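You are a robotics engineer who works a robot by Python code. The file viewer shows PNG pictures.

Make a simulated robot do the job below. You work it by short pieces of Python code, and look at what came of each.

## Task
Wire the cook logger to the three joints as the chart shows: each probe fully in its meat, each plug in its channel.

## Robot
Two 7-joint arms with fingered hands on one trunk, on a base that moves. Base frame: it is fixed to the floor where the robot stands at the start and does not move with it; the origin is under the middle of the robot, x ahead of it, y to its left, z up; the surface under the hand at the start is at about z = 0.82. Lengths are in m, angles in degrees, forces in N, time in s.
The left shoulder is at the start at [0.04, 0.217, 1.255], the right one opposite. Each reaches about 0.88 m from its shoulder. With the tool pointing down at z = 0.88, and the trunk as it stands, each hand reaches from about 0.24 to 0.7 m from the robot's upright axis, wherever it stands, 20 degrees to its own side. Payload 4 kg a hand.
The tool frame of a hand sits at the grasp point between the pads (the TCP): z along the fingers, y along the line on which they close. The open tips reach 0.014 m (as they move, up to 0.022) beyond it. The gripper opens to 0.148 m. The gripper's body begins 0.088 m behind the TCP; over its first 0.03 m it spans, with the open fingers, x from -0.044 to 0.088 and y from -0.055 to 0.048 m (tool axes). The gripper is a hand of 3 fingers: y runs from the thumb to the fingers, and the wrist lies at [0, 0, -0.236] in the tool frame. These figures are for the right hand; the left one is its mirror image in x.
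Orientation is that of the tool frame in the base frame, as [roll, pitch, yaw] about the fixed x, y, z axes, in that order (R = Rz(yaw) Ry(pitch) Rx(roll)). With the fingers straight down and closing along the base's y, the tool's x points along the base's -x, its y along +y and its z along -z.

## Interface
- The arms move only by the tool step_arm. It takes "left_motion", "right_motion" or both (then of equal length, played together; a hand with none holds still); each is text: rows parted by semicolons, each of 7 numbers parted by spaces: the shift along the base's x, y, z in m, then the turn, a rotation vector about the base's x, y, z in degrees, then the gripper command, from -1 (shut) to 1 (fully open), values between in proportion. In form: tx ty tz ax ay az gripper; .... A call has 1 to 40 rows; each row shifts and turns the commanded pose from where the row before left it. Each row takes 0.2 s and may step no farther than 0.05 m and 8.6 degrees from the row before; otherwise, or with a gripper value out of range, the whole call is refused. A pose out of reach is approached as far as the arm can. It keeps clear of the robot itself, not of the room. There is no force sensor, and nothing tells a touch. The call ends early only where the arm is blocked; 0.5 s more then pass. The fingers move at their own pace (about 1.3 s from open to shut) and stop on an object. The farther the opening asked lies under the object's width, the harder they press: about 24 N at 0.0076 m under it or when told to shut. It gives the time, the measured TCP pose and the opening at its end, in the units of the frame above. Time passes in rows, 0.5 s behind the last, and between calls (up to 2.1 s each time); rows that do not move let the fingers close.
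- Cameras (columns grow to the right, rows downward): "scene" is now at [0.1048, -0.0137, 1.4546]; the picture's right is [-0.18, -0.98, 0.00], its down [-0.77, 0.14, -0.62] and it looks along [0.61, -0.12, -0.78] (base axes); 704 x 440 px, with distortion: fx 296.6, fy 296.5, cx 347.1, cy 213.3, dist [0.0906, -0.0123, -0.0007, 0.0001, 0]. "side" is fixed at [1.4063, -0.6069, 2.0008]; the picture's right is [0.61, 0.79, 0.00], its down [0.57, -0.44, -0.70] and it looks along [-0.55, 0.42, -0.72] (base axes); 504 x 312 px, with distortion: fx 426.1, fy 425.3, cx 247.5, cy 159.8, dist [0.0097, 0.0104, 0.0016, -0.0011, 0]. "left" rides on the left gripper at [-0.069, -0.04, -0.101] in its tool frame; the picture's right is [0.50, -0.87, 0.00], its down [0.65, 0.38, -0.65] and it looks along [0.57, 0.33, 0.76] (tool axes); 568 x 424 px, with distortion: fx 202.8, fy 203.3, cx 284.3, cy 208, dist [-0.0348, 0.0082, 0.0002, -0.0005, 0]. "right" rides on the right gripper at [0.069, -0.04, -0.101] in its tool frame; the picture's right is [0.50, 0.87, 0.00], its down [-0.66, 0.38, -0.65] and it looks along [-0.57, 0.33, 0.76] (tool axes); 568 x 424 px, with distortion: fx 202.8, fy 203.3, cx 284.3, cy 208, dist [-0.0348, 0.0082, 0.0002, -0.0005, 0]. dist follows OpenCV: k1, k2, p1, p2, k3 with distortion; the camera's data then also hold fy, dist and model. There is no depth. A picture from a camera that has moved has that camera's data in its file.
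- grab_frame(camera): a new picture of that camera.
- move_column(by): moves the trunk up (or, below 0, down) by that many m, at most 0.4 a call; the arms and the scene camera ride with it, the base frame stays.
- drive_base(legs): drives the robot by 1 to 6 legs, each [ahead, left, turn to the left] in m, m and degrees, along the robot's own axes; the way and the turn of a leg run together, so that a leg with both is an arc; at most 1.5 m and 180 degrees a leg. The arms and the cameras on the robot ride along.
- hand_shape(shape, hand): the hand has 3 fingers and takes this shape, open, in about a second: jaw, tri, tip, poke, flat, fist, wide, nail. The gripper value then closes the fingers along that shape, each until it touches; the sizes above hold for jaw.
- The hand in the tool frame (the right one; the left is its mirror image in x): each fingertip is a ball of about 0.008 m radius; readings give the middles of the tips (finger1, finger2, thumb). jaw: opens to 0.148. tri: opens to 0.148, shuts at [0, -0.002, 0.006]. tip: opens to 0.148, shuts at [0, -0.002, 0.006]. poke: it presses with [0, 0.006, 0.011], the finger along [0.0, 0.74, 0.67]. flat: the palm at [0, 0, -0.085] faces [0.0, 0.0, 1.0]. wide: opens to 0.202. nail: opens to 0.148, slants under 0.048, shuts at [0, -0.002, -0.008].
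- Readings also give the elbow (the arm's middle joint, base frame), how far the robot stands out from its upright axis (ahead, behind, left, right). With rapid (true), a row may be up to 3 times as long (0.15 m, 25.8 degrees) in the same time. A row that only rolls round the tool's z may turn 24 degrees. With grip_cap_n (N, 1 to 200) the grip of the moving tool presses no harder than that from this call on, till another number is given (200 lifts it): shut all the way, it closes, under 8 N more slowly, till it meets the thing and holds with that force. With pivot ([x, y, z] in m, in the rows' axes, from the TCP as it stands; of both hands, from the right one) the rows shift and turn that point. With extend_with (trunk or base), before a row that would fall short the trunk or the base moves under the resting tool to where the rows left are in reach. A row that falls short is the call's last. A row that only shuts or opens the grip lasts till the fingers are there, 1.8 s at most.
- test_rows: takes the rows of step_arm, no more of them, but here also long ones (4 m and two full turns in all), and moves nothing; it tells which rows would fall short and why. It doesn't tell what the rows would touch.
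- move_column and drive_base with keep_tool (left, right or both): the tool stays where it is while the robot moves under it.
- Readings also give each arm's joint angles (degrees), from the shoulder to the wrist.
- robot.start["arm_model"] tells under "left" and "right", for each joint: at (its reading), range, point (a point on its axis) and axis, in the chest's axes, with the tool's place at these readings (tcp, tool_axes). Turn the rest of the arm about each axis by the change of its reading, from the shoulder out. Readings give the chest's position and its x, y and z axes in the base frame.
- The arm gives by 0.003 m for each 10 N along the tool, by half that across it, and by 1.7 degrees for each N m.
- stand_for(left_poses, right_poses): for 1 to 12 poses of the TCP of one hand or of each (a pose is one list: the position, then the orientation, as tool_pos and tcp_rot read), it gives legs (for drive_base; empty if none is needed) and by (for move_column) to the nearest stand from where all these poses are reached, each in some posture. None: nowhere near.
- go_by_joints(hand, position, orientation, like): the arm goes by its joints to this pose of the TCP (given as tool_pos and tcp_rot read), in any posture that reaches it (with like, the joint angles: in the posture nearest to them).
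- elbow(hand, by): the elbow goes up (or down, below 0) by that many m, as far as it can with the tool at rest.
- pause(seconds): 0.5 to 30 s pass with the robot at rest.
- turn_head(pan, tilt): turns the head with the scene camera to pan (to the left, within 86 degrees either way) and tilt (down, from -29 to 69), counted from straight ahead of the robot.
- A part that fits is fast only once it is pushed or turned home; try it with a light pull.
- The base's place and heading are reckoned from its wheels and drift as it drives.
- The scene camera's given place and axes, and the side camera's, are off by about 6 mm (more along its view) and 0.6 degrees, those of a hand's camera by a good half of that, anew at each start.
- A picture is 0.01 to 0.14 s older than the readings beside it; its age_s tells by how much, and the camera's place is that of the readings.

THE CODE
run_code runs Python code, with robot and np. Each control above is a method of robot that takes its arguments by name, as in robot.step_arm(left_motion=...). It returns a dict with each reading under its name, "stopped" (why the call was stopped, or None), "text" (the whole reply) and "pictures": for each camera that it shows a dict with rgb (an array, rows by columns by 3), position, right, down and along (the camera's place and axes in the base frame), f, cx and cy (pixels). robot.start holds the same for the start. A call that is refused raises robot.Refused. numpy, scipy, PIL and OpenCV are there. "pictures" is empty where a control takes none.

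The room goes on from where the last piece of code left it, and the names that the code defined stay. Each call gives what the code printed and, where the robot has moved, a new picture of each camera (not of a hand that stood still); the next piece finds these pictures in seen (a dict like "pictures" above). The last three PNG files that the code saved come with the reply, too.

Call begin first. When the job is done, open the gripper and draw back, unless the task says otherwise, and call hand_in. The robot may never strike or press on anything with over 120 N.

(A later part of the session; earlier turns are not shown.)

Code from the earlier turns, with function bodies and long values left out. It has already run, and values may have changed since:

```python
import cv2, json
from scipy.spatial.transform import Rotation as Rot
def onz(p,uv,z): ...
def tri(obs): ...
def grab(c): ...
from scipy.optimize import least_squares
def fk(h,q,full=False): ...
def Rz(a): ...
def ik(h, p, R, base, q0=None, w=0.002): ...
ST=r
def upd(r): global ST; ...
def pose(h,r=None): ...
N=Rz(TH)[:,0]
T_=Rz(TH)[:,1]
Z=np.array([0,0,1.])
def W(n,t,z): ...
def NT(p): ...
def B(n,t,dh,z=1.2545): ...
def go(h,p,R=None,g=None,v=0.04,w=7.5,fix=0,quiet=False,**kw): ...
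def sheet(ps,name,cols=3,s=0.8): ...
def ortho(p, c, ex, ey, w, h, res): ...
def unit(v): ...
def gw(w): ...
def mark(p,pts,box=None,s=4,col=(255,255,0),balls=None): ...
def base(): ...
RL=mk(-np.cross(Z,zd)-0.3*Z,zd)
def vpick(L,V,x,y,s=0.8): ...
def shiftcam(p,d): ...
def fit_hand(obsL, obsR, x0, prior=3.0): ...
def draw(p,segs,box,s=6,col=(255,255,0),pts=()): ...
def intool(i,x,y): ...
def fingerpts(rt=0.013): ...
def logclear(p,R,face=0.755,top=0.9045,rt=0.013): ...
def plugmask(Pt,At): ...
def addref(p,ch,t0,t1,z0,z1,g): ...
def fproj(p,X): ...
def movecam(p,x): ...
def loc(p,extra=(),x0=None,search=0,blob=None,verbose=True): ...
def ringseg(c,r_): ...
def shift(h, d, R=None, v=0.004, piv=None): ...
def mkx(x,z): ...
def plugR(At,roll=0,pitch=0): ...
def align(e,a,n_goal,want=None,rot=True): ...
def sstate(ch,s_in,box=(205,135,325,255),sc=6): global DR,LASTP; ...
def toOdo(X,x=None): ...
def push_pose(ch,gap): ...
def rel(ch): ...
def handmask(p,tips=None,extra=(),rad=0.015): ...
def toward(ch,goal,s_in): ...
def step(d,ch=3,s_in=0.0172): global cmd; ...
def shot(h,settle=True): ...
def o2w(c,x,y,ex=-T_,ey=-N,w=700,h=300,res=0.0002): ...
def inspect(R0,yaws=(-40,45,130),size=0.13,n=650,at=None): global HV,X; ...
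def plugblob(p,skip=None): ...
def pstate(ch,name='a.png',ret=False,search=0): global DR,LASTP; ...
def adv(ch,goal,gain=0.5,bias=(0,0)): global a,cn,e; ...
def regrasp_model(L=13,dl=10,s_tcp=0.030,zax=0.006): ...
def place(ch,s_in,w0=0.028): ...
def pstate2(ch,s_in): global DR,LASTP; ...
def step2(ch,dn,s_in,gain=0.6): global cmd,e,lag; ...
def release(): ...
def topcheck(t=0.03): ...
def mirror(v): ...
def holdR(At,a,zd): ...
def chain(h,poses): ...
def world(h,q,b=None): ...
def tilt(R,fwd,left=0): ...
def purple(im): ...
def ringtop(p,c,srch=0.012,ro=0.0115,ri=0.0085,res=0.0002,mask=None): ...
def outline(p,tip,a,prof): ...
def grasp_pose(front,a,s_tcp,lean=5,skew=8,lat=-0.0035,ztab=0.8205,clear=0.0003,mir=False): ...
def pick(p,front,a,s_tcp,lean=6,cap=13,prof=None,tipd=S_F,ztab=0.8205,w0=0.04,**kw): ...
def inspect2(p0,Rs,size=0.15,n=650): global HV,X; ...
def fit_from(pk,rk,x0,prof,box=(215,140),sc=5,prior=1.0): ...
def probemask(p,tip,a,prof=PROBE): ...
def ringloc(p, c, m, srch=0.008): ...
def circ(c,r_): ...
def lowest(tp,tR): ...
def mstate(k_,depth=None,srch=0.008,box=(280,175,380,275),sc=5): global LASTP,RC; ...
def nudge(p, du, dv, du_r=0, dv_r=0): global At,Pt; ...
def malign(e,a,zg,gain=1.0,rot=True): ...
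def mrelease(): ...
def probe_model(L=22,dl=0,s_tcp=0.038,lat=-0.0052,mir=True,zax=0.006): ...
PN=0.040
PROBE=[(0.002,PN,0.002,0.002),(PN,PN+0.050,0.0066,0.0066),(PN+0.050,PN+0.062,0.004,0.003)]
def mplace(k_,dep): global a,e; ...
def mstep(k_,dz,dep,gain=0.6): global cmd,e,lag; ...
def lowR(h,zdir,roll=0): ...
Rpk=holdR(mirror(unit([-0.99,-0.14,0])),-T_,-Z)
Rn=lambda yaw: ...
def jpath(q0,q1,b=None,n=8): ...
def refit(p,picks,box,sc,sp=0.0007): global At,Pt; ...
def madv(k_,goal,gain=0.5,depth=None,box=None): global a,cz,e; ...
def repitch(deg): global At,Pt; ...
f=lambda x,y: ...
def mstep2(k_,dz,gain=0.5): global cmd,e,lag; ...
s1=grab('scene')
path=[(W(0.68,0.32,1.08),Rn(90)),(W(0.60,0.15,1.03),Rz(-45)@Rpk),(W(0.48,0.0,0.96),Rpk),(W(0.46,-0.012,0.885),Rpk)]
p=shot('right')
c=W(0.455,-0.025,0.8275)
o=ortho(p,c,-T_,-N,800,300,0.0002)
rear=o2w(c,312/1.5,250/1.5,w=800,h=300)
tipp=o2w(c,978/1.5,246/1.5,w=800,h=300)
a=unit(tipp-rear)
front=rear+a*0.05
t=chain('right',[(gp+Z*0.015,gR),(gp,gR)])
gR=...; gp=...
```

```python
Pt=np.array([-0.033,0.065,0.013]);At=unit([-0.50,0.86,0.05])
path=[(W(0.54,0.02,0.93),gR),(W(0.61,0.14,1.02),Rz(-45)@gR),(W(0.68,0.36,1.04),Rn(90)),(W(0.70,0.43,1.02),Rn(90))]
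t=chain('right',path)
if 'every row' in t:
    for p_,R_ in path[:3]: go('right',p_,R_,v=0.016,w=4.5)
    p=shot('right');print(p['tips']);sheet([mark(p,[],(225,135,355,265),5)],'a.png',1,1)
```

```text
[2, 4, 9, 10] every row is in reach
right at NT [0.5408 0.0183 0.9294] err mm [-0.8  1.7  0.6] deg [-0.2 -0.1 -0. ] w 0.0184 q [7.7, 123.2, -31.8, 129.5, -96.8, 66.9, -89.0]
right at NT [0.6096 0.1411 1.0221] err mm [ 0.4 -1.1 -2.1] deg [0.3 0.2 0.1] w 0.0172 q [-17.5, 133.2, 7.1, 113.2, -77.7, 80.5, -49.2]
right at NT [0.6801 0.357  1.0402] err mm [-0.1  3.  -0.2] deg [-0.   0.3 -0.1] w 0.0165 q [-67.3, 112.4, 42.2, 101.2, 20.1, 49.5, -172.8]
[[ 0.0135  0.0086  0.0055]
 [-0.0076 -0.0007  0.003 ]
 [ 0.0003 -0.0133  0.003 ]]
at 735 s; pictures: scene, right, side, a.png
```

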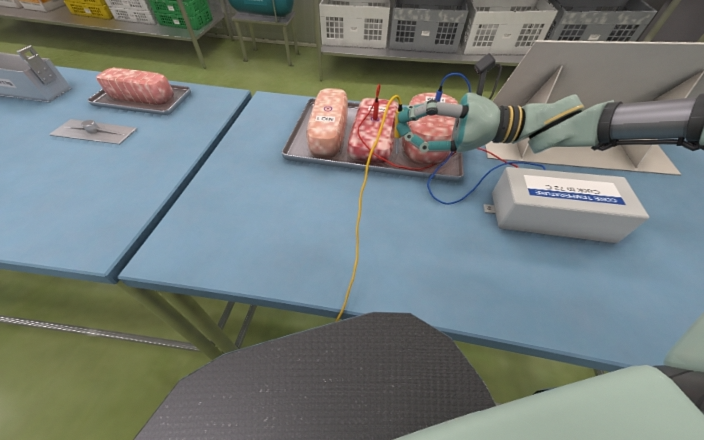

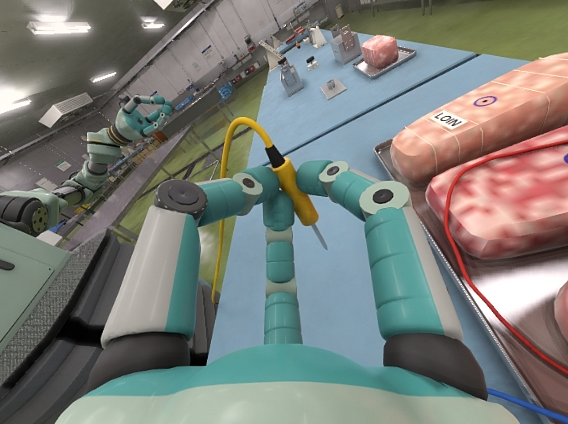

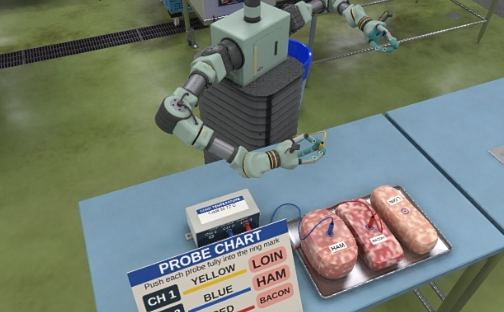

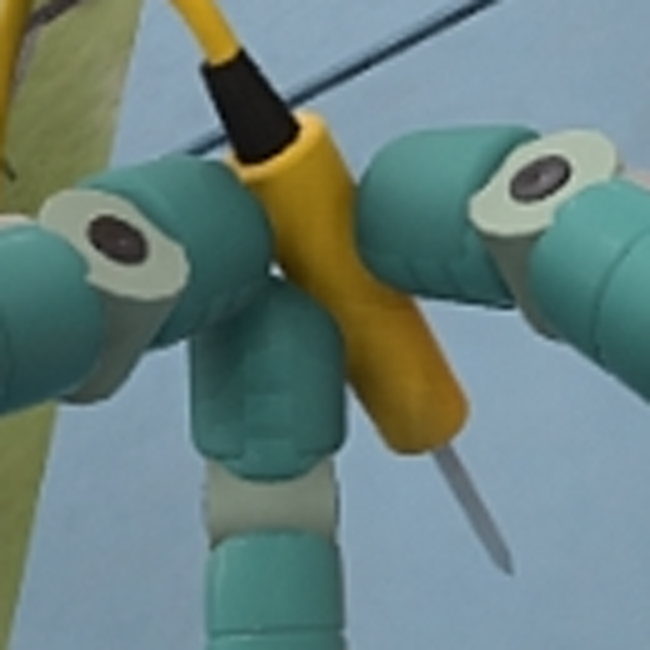

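```python
print(NT(np.array(ST['right_elbow'])),ST['right_joint angles'],NT(RL[:,2]))
zl=unit(W(0.25,-0.85,-0.45));Rl2=mkx(zl,-Z)@mkx(RL[:,2],-Z).T@RL
pl=W(0.43,0.68,0.98)
t=chain('left',[(W(0.42,0.78,1.08),RL),(pl,Rl2)])
if 'every row' in t:
    go('left',W(0.42,0.78,1.08),RL,v=0.03,w=6);go('left',pl,Rl2,v=0.025,w=5)
    L=shot('left');print(NT(L['position']));sheet([L],'a.png',1,2)
```

```text
[ 0.5079 -0.061   1.1789] [-67.4, 112.5, 42.1, 101.1, 20.3, 49.5, -173.0] [ 0.7053 -0.7053 -0.0705]
[2, 4] every row is in reach
left at NT [0.421  0.7821 1.0793] err mm [-1.  -2.1  0.7] deg [-0.3  0.1 -0.5] w 0.0069 q [31.1, 73.4, -23.8, 108.3, -43.1, 55.2, -101.0]
left at NT [0.4315 0.6796 0.9816] err mm [-1.5  0.4 -1.6] deg [ 0.2 -0.4  0. ] w 0.0069 q [55.6, 56.6, -48.3, 103.5, -75.6, 85.9, -103.4]
[0.4672 0.7569 1.0803]
at 746 s; pictures: scene, left, side, a.png
```

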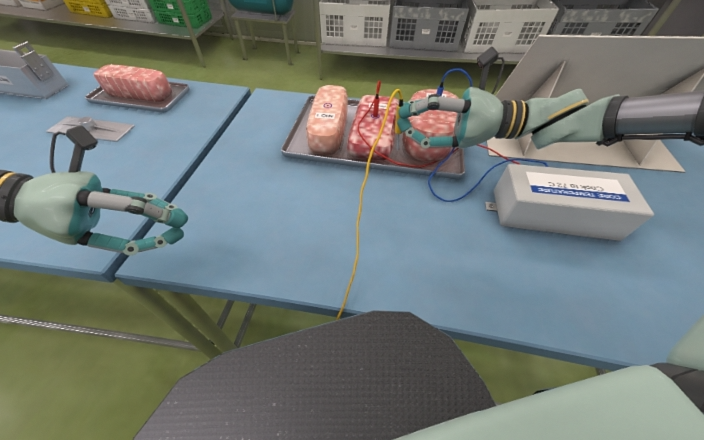

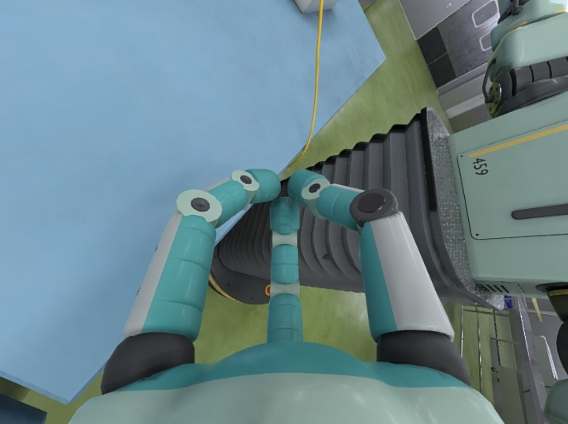

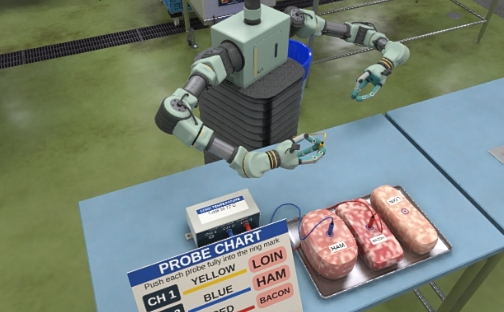

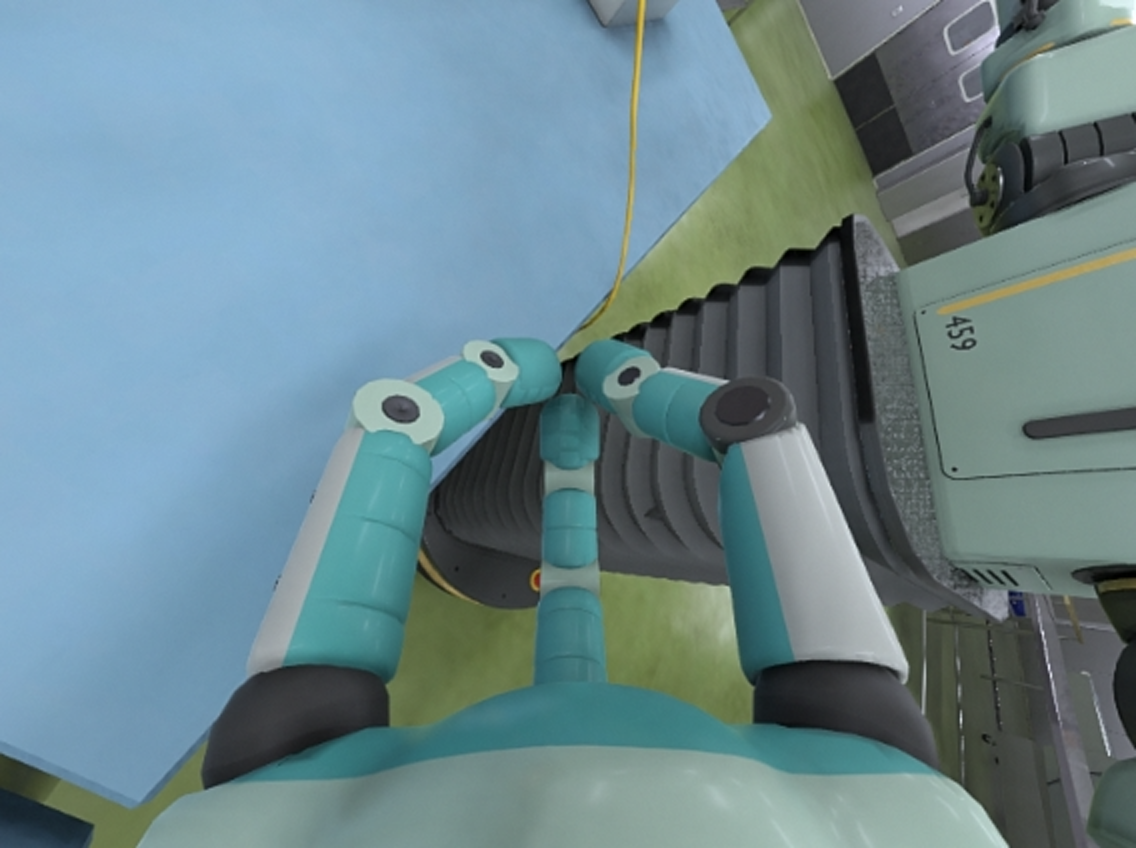

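```python
zl=unit(W(0.10,-0.60,-0.75));Rl3=mkx(zl,-Z)@mkx(RL[:,2],-Z).T@RL
pl=W(0.335,0.70,0.93)
t=chain('left',[(pl,Rl3)])
if 'every row' in t:
    go('left',pl,Rl3,v=0.02,w=5)
    L=shot('left');print(NT(L['position']));sheet([L],'a.png',1,2)
```

```text
[2] every row is in reach
left at NT [0.3352 0.7008 0.9279] err mm [-0.2 -0.8  2.1] deg [-0.   0.1  0.1] w 0.0069 q [59.9, 67.8, -55.7, 120.2, -92.4, 94.1, -102.4]
[0.3878 0.7274 1.0452]
at 753 s; pictures: scene, left, side, a.png
```

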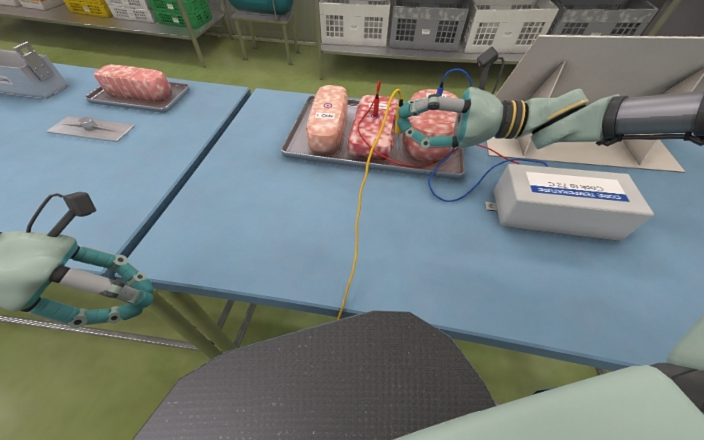

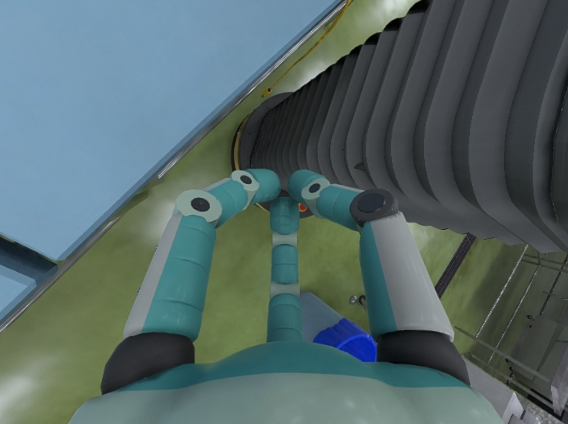

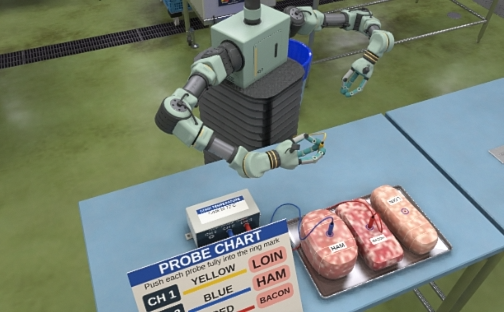

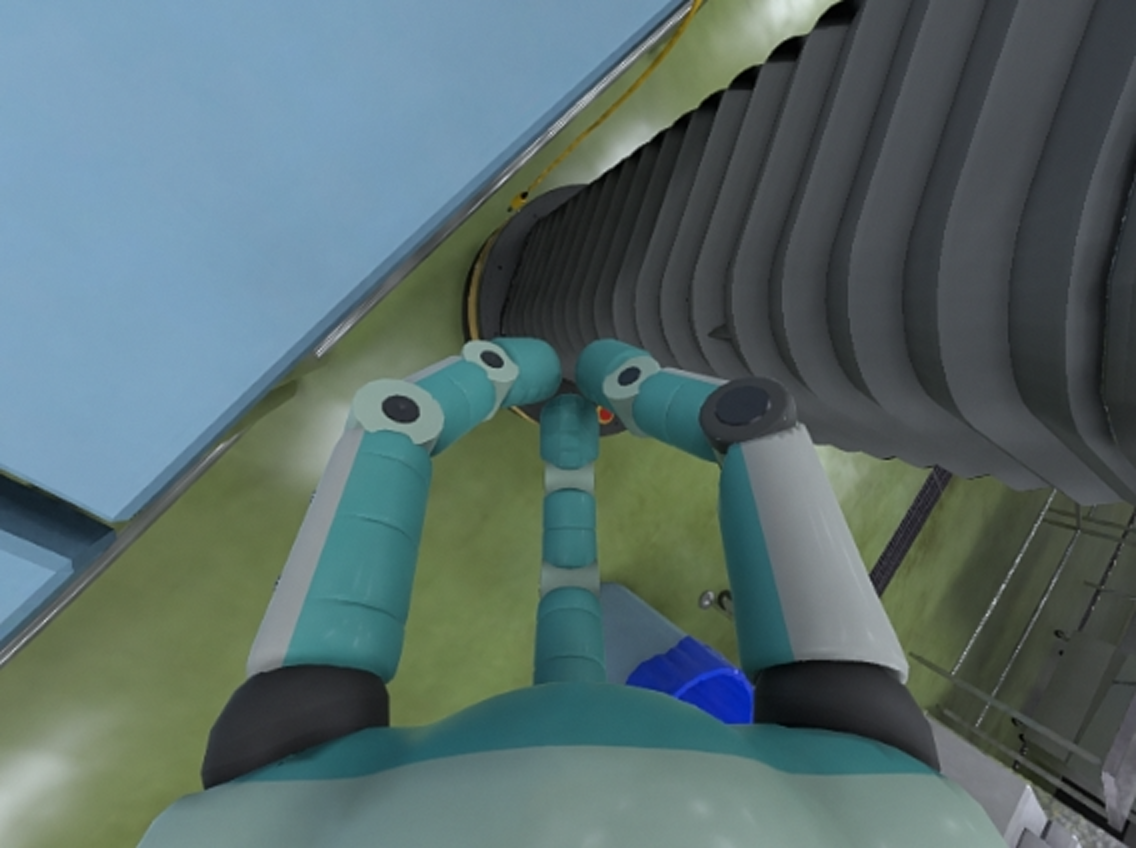

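```python
r=upd(robot.elbow(hand='right',by=-0.10));print(r['text'][:200]);print(ST['right_joint angles'],NT(np.array(ST['right_elbow'])),NT(pose('right')[0]),ST['right_fingertips'])
R90=pose('right')[1]
path=[(W(0.60,0.42,1.22),R90),(W(0.50,0.44,1.40),R90),(W(0.46,0.44,1.58),R90),(W(0.56,0.20,1.58),R90)]
t=chain('right',path)
```

```text
clock: 755.9
left_tool_pos: [0.5002, 0.5944, 0.9282]
left_tcp_rot: [-142.3, 10.5, 161.7]
left_width: 0.0069
left_shape: jaw
left_fingertips: [[-0.0092, 0.0058, 0.006], [0.0109, 0.0052, 0.006], [0.0001
[-65.9, 112.0, 42.1, 101.8, 19.5, 48.8, -171.1] [ 0.5073 -0.0628  1.1728] [0.6796 0.3579 1.0391] [[0.0135, 0.0086, 0.0055], [-0.0077, -0.0008, 0.0034], [0.0003, -0.0133, 0.003]]
[3, 6, 8, 11] every row is in reach
at 756 s; pictures: scene, side
```

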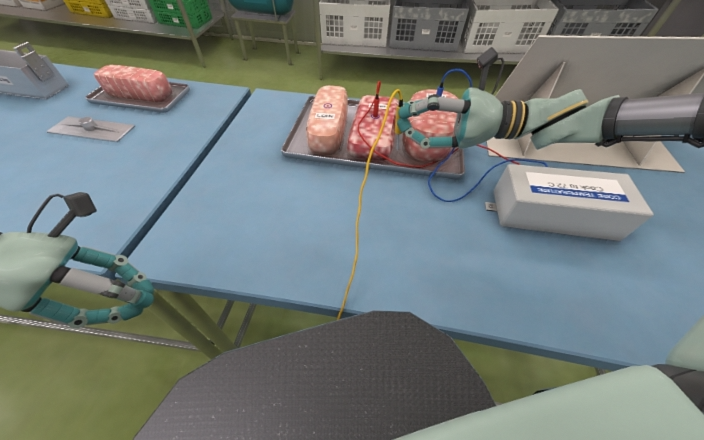

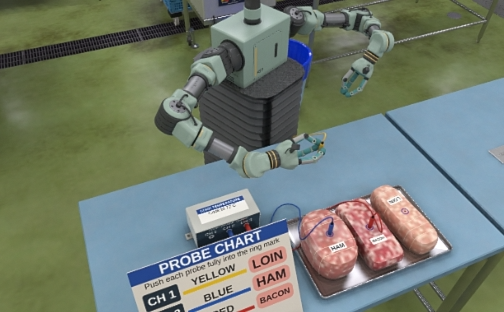

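```python
pT,RT=pose('right');q=np.array(ST['right_joint angles'],float)
def ikfix(p,R,q0,j,val,b=None):
    b=b or base();Rb=Rz(b[2]);pc=Rb.T@(np.array(p)-[b[0],b[1],b[3]])-[0.004,0,0];Rcs=Rb.T@R
    def f(q):
        T,Rt=fk('right',q);return np.r_[(T-pc),0.2*Rot.from_matrix(Rt@Rcs.T).as_rotvec(),0.01*(q[j]-val)]
    s_=least_squares(f,q0,max_nfev=80);return s_.x,np.linalg.norm(s_.fun[:6])
for v_ in range(-65,100,12):
    q,e_=ikfix(pT,RT,q,0,v_);print(q.round(0),round(e_,4),NT(world('right',q)[2][3]).round(3))
```

```text
[ -65.  113.   40.  102.   21.   49. -173.] 0.0 [ 0.508 -0.062  1.179]
[ -53.  124.   16.  102.   37.   63. -192.] 0.0 [ 0.523 -0.022  1.235]
[ -42.  131.    0.  108.   47.   65. -199.] 0.0261 [ 0.511 -0.001  1.292]
[ -30.  122.    0.  115.   44.   46. -188.] 0.0577 [ 0.473 -0.056  1.286]
[ -18.  104.    0.  121.   24.   29. -164.] 0.0829 [ 0.43  -0.126  1.206]
[  -4.   72.    0.  121.  -40.   29. -112.] 0.08 [ 0.398 -0.133  1.018]
[  8.  55.   0. 114. -67.  46. -99.] 0.0523 [ 0.412 -0.075  0.931]
[ 20.  47.   0. 107. -80.  64. -99.] 0.0197 [ 0.445 -0.024  0.91 ]
[  31.   60.  -22.  102.  -58.   55. -109.] 0.0 [ 0.473 -0.058  0.982]
[  43.   68.  -43.  102.  -38.   46. -121.] 0.0 [ 0.48  -0.077  1.034]
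[  55.   71.  -60.  102.  -25.   43. -130.] 0.0 [ 0.485 -0.082  1.064]
[  67.   73.  -76.  102.  -15.   43. -138.] 0.0 [ 0.489 -0.083  1.086]
[  79.   73.  -92.  102.   -7.   43. -146.] 0.0 [ 0.493 -0.082  1.106]
[  91.   73. -107.  102.    2.   43. -154.] 0.0 [ 0.497 -0.079  1.126]
at 756 s; pictures: none, as the robot has not moved
```

```python
zl=unit(W(0.15,-0.85,-0.40));Rl4=mkx(zl,-Z)@mkx(RL[:,2],-Z).T@RL
go('left',W(0.32,0.70,0.92),Rl4,v=0.02,w=5,quiet=True)
ims=[]
for p_,R_ in path[:2]:
    r=go('right',p_,R_,v=0.013,w=4);print(ST['right_fingertips'])
    L=shot('left');p=shot('right',False);ims+=[L['rgb'],cv2.resize(mark(p,[],(197,135,371,265),4),(568,424))]
    if r.get('stopped') or ST['right_width']<0.011:break
sheet(ims,'a.png',2,1.2)
```

```text
right at NT [0.6    0.4224 1.2202] err mm [ 0.  -2.4 -0.2] deg [0.  0.1 0. ] w 0.0161 q [-35.7, 115.9, 41.2, 120.1, 27.2, 24.0, -142.4]
[[0.0135, 0.0086, 0.0055], [-0.0077, -0.0008, 0.0034], [0.0003, -0.0133, 0.003]]
right at NT [0.4986 0.4377 1.399 ] err mm [1.4 2.3 1. ] deg [ 0.2 -0.   0.1] w 0.016 q [-3.0, 131.0, 34.4, 118.6, 32.3, 25.6, -116.6]
[[0.0135, 0.0086, 0.0055], [-0.0077, -0.0008, 0.0034], [0.0003, -0.0133, 0.003]]
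at 768 s; pictures: scene, right, left, side, a.png
```

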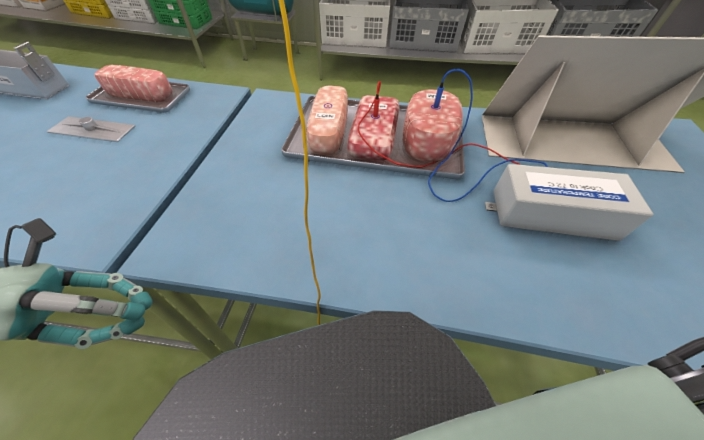

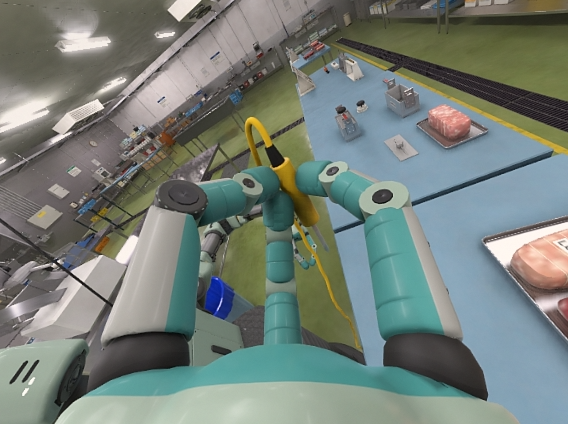

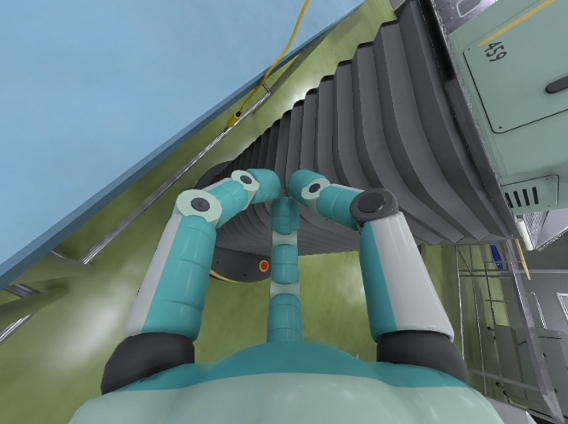

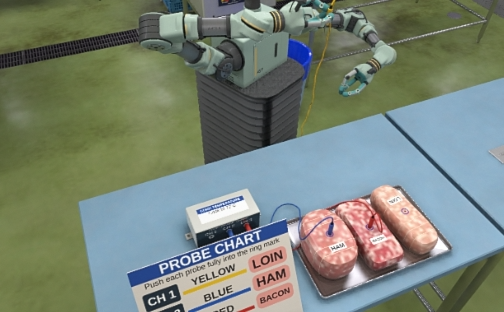

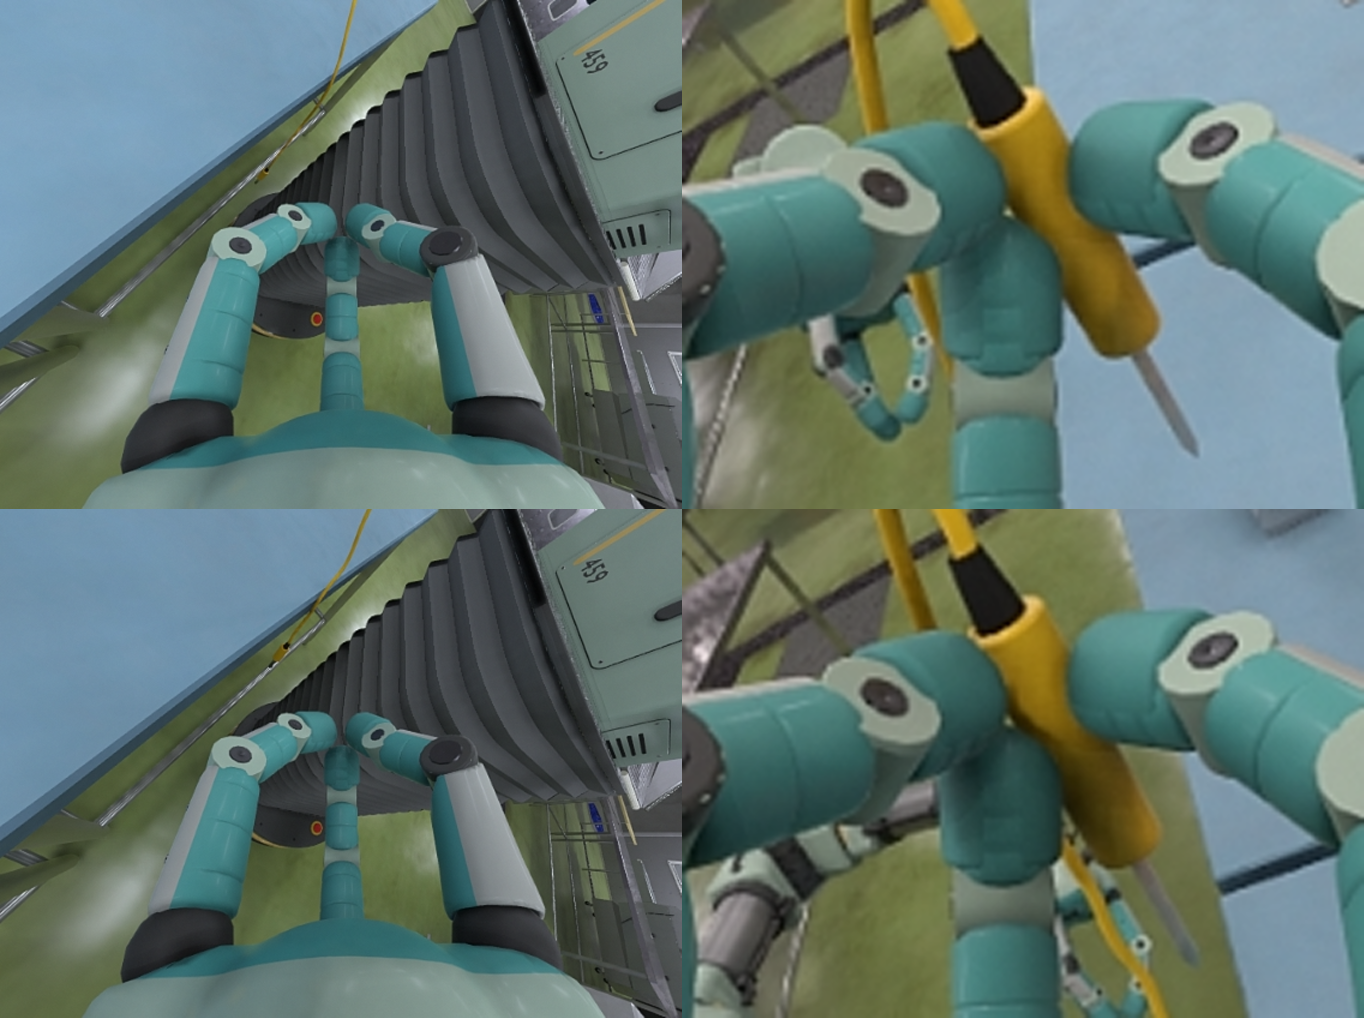

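```python
pp=[(W(0.405,0.45,1.42),R90),(W(0.405,0.45,1.51),R90),(W(0.405,0.45,1.60),R90)]
t=chain('right',pp);ims=[]
if 'every row' in t:
    for p_,R_ in pp:
        r=go('right',p_,R_,v=0.008,w=4);print(ST['right_fingertips'])
        L=shot('left');ims.append(L['rgb'])
        if r.get('stopped') or ST['right_width']<0.011:break
    p=shot('right',False);ims.append(cv2.resize(mark(p,[],(197,135,371,265),4),(568,424)))
    sheet(ims,'a.png',2,1.2)
```

```text
[1, 2, 3] every row is in reach
right at NT [0.4055 0.4504 1.4208] err mm [-0.5 -0.4 -0.8] deg [ 0.3 -0.1 -0.2] w 0.016 q [6.7, 134.8, 39.3, 126.5, 42.7, 17.1, -110.0]
[[0.0135, 0.0086, 0.0055], [-0.0077, -0.0008, 0.0034], [0.0003, -0.0133, 0.003]]
right at NT [0.4047 0.451  1.5092] err mm [ 0.3 -1.   0.8] deg [-0.2 -0.3  0.1] w 0.0162 q [9.8, 142.4, 38.3, 108.9, 26.2, 31.5, -92.6]
[[0.0135, 0.0086, 0.0055], [-0.0077, -0.0008, 0.0034], [0.0003, -0.0133, 0.003]]
right at NT [0.4054 0.4495 1.5996] err mm [-0.4  0.5  0.4] deg [ 0.   0.1 -0.2] w 0.0162 q [2.6, 145.6, 50.3, 86.6, 0.7, 45.6, -71.9]
[[0.0135, 0.0086, 0.0055], [-0.0077, -0.0008, 0.0034], [0.0003, -0.0133, 0.003]]
at 780 s; pictures: scene, right, side, a.png
```

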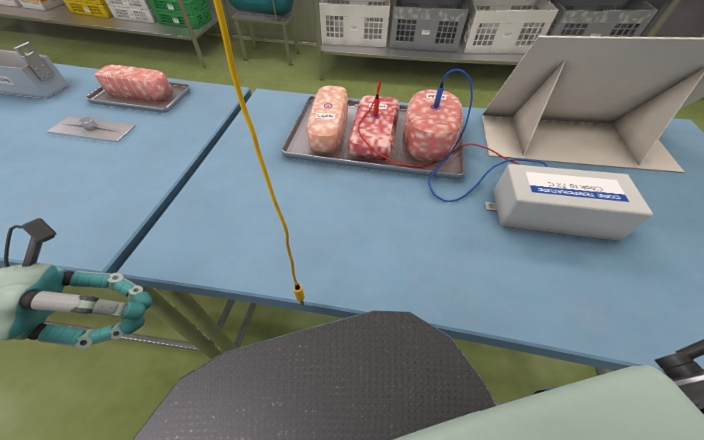

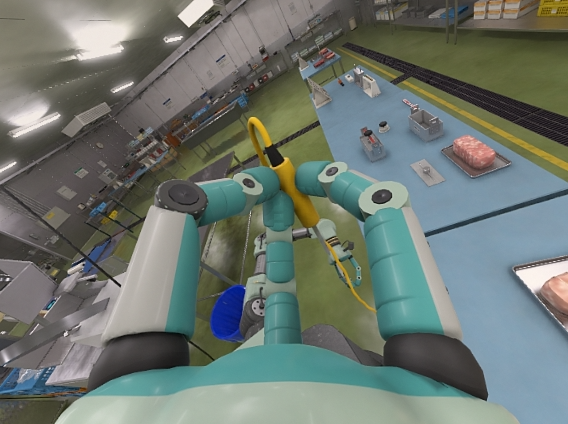

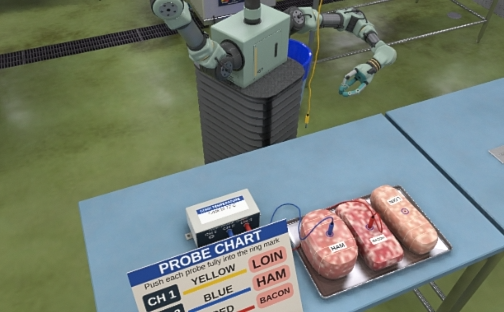

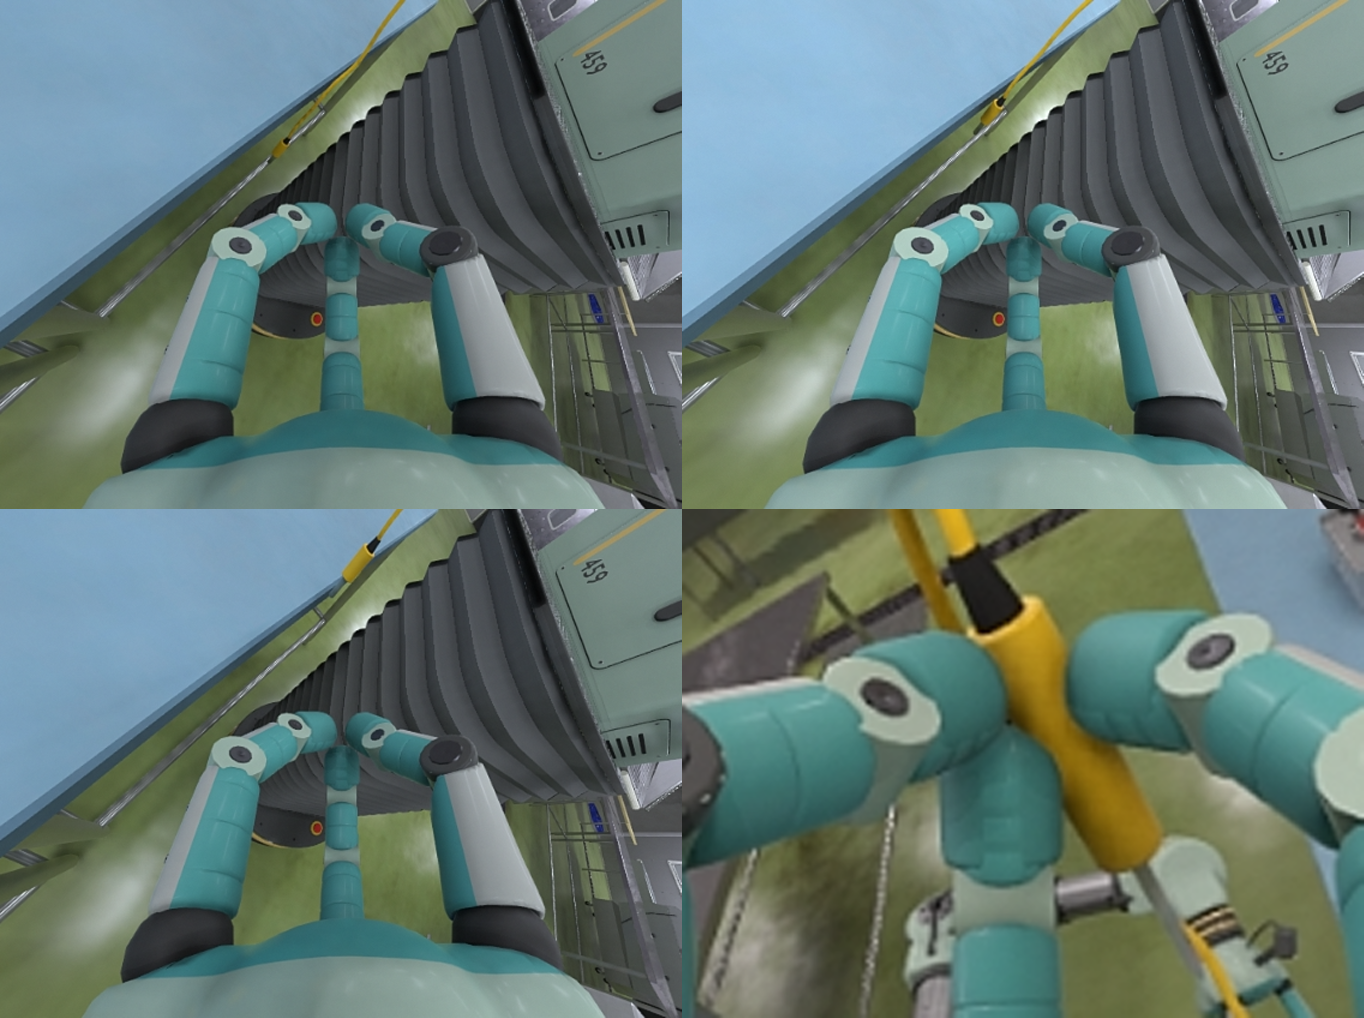

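```python
Xp=tri([(seen['scene'],(302,304)),(seen['side'],(305,128)),(L,(277.5,74))]);print(Xp)
Xp=Xp[0] if isinstance(Xp,tuple) else Xp;print(NT(Xp),NT(pose('right')[0]))
pp=[(W(0.59,0.22,1.60),R90),(W(0.60,0.24,1.54),R90),(W(0.64,0.42,1.40),R90),(W(0.68,0.54,1.20),R90),(W(0.70,0.56,1.05),R90)]
t=chain('right',pp)
q=np.array(ST['right_joint angles'],float)
for p_,R_ in pp:
    q,e_=ik('right',p_,R_,base(),q);print(q.round(0),round(e_,4))
```

```text
(array([0.5041, 0.3763, 0.8434]), array([0.0018, 0.0049, 0.0042]))
[0.3939 0.4905 0.8434] [0.4055 0.4497 1.5998]
[3, 4, 7, 10, 12] right hand would fall short: row 12 (row 12: joint 1, 7 at its end (1 is at the shoulder); short by 0.068 m and 1.0 degrees; another posture of the arm reaches the last pose; with extend_with the robot looks for a place from which the rows are in reach)
[ -14.  137.   45.   38.  -23.  107. -106.] 0.0002
[ -10.  127.   43.   62.  -19.   88. -102.] 0.0
[ -29.  127.   51.   92.   -0.   44. -106.] 0.0001
[ -63.  133.   63.   97.   26.   24. -143.] 0.0001
[ -63.  144.   40.   92.   46.   37. -169.] 0.0395
at 780 s; pictures: scene, side
```

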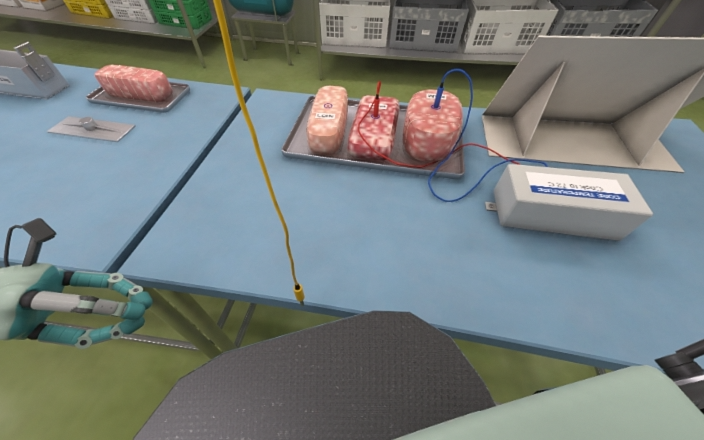

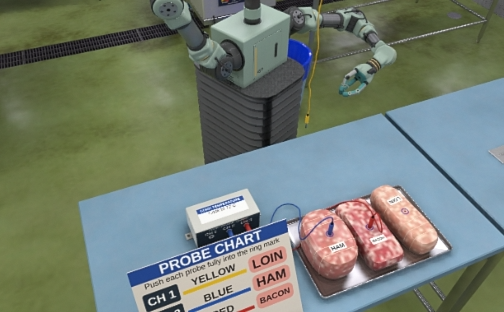

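```python
pp=[(W(0.50,0.42,1.605),R90),(W(0.585,0.23,1.605),R90)]
for p_,R_ in pp: r=go('right',p_,R_,v=0.008,w=4)
upd(robot.pause(seconds=3));s2=grab('scene');ims=[s2['rgb']]
for p_,R_ in [(W(0.595,0.26,1.555),R90),(W(0.62,0.36,1.47),R90),(W(0.65,0.45,1.35),R90),(W(0.68,0.49,1.22),R90)]:
    r=go('right',p_,R_,v=0.01,w=4);ims.append(grab('scene')['rgb'])
    if r.get('stopped'):break
print(ST['right_fingertips'])
sheet(ims[:4],'a.png',2,1)
```

```text
right at NT [0.4997 0.4206 1.6045] err mm [ 0.3 -0.6  0.5] deg [ 0.   0.1 -0.2] w 0.0162 q [-7.4, 143.5, 50.6, 73.0, -5.0, 58.8, -82.3]
right at NT [0.5872 0.2305 1.6054] err mm [-2.2 -0.5 -0.4] deg [0.1 0.1 0.3] w 0.0162 q [-13.5, 137.2, 46.7, 38.6, -23.6, 105.8, -104.4]
right at NT [0.593  0.2605 1.5545] err mm [ 2.  -0.5  0.5] deg [0.  0.1 0.3] w 0.0132 q [-10.1, 129.1, 46.1, 61.9, -18.4, 85.2, -98.9]
right at NT [0.6199 0.3599 1.4712] err mm [ 0.1  0.1 -1.2] deg [ 0.   0.  -0.3] w 0.0132 q [-18.6, 126.8, 48.6, 82.6, -8.4, 58.9, -99.7]
right at NT [0.6493 0.4505 1.3489] err mm [ 0.7 -0.5  1.1] deg [ 0.1 -0.5  0.3] w 0.0132 q [-37.0, 126.6, 55.6, 96.5, 1.8, 36.1, -109.2]
right at NT [0.6801 0.4893 1.219 ] err mm [-0.1  0.7  1. ] deg [-0.   0.2 -0.3] w 0.0132 q [-60.2, 125.9, 65.3, 99.9, 9.0, 27.4, -128.0]
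[[0.011, 0.0033, 0.0051], [-0.0105, -0.0016, 0.0034], [0.0008, -0.0092, 0.0021]]
at 807 s; pictures: scene, right, side, a.png
```

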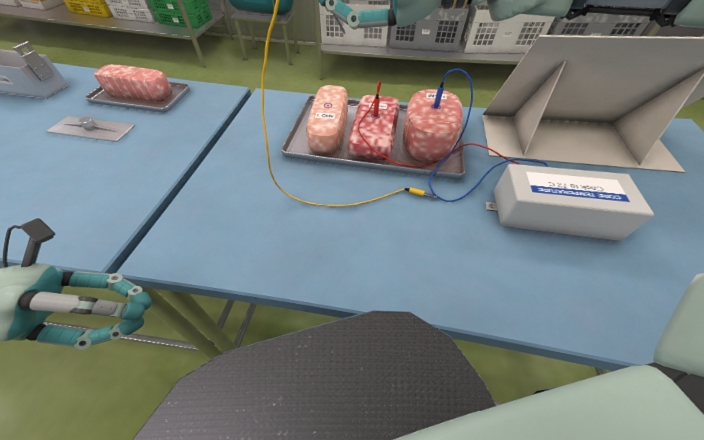

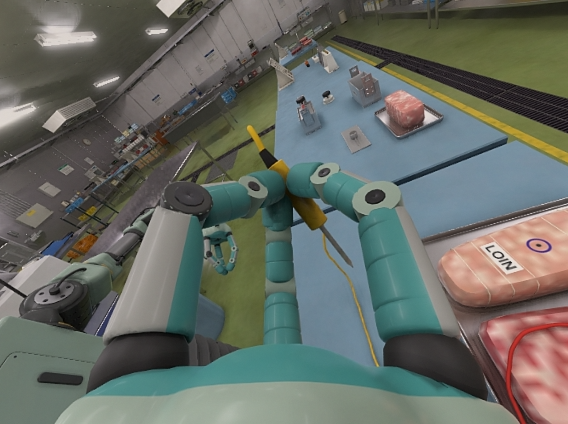

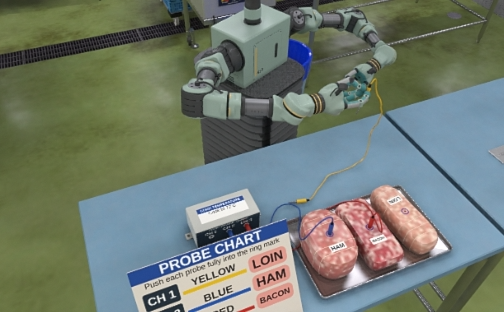

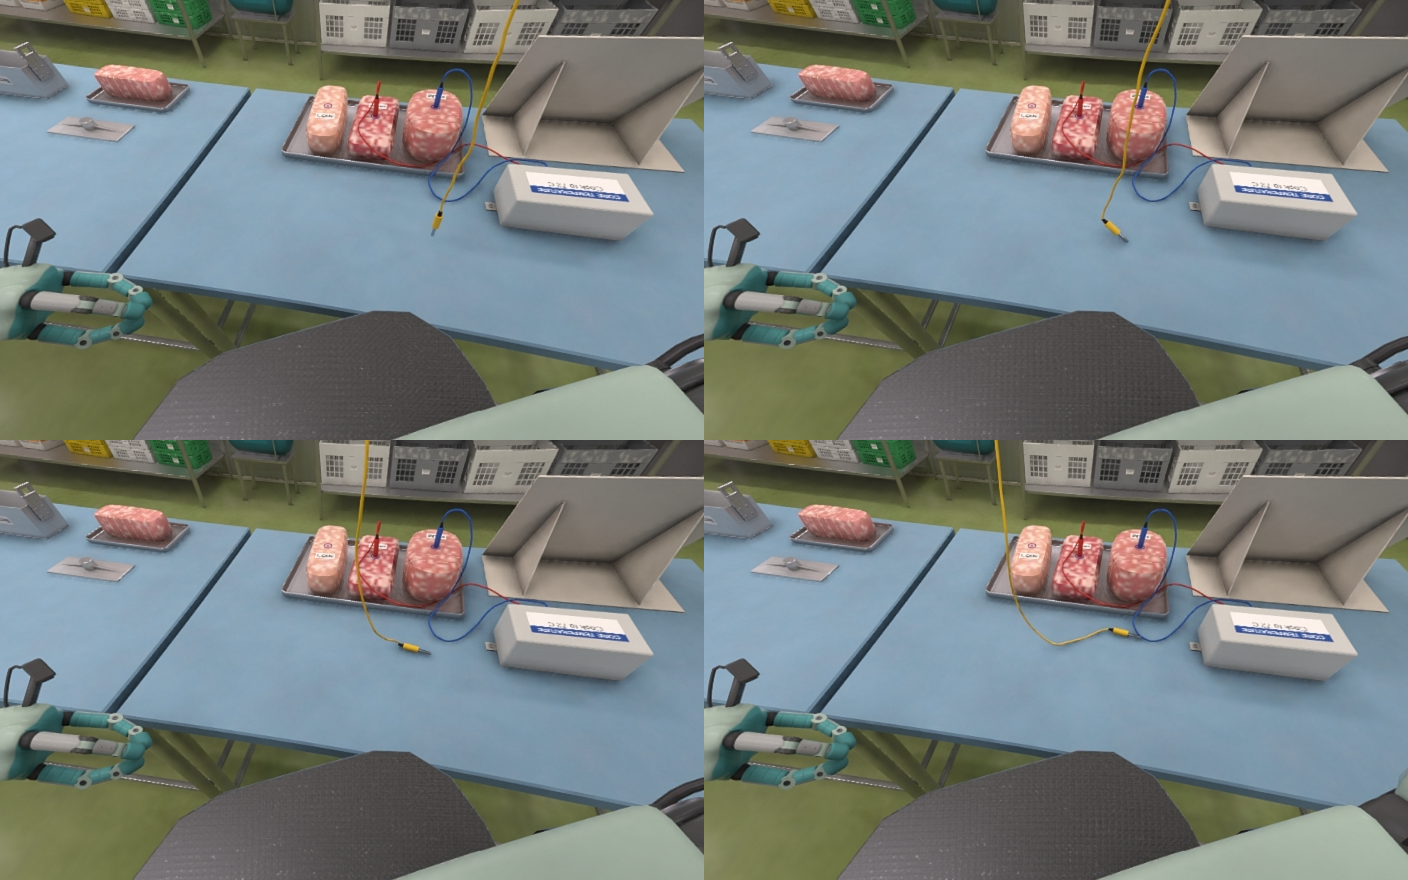

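```python
p=shot('right');im0=mark(p,[],(225,125,375,275),4)
pp=[(W(0.66,0.34,1.11),R90),(W(0.61,0.16,1.02),Rz(-20)@Rpk),(W(0.56,0.06,0.93),Rz(-5)@Rpk),(W(0.56,0.05,0.87),Rz(-5)@Rpk)]
t=chain('right',pp);ims=[im0]
if 'every row' in t:
    for p_,R_ in pp[:3]:
        r=go('right',p_,R_,v=0.012,w=3.5);print(ST['right_fingertips'])
        ims.append(mark(shot('right',False),[],(225,125,375,275),4))
        if r.get('stopped') or ST['right_width']<0.008:break
sheet(ims,'a.png',2,1)
```

```text
[2, 6, 8, 9] every row is in reach
right at NT [0.66   0.3405 1.112 ] err mm [ 0.  -0.5 -2. ] deg [ 0.   0.1 -0.2] w 0.0132 q [-57.7, 104.4, 49.0, 107.8, 3.9, 43.2, -147.1]
[[0.011, 0.0033, 0.0051], [-0.0105, -0.0016, 0.0034], [0.0008, -0.0092, 0.0021]]
right at NT [0.6096 0.1609 1.0206] err mm [ 0.4 -0.9 -0.6] deg [ 0.   0.1 -0.1] w 0.0138 q [-14.9, 143.5, -2.8, 116.0, -61.1, 62.0, -67.8]
[[0.009, 0.005, 0.0048], [-0.0092, -0.0005, 0.0036], [-0.0004, -0.0111, 0.0028]]
right at NT [0.5615 0.0607 0.9301] err mm [-1.5 -0.7 -0.1] deg [-0.2 -0.1  0.4] w 0.0144 q [-2.9, 127.2, -23.8, 126.8, -84.6, 57.0, -75.2]
[[0.0111, 0.0045, 0.005], [-0.0085, -0.0002, 0.0039], [0.0003, -0.012, 0.0029]]
at 824 s; pictures: scene, right, side, a.png
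```

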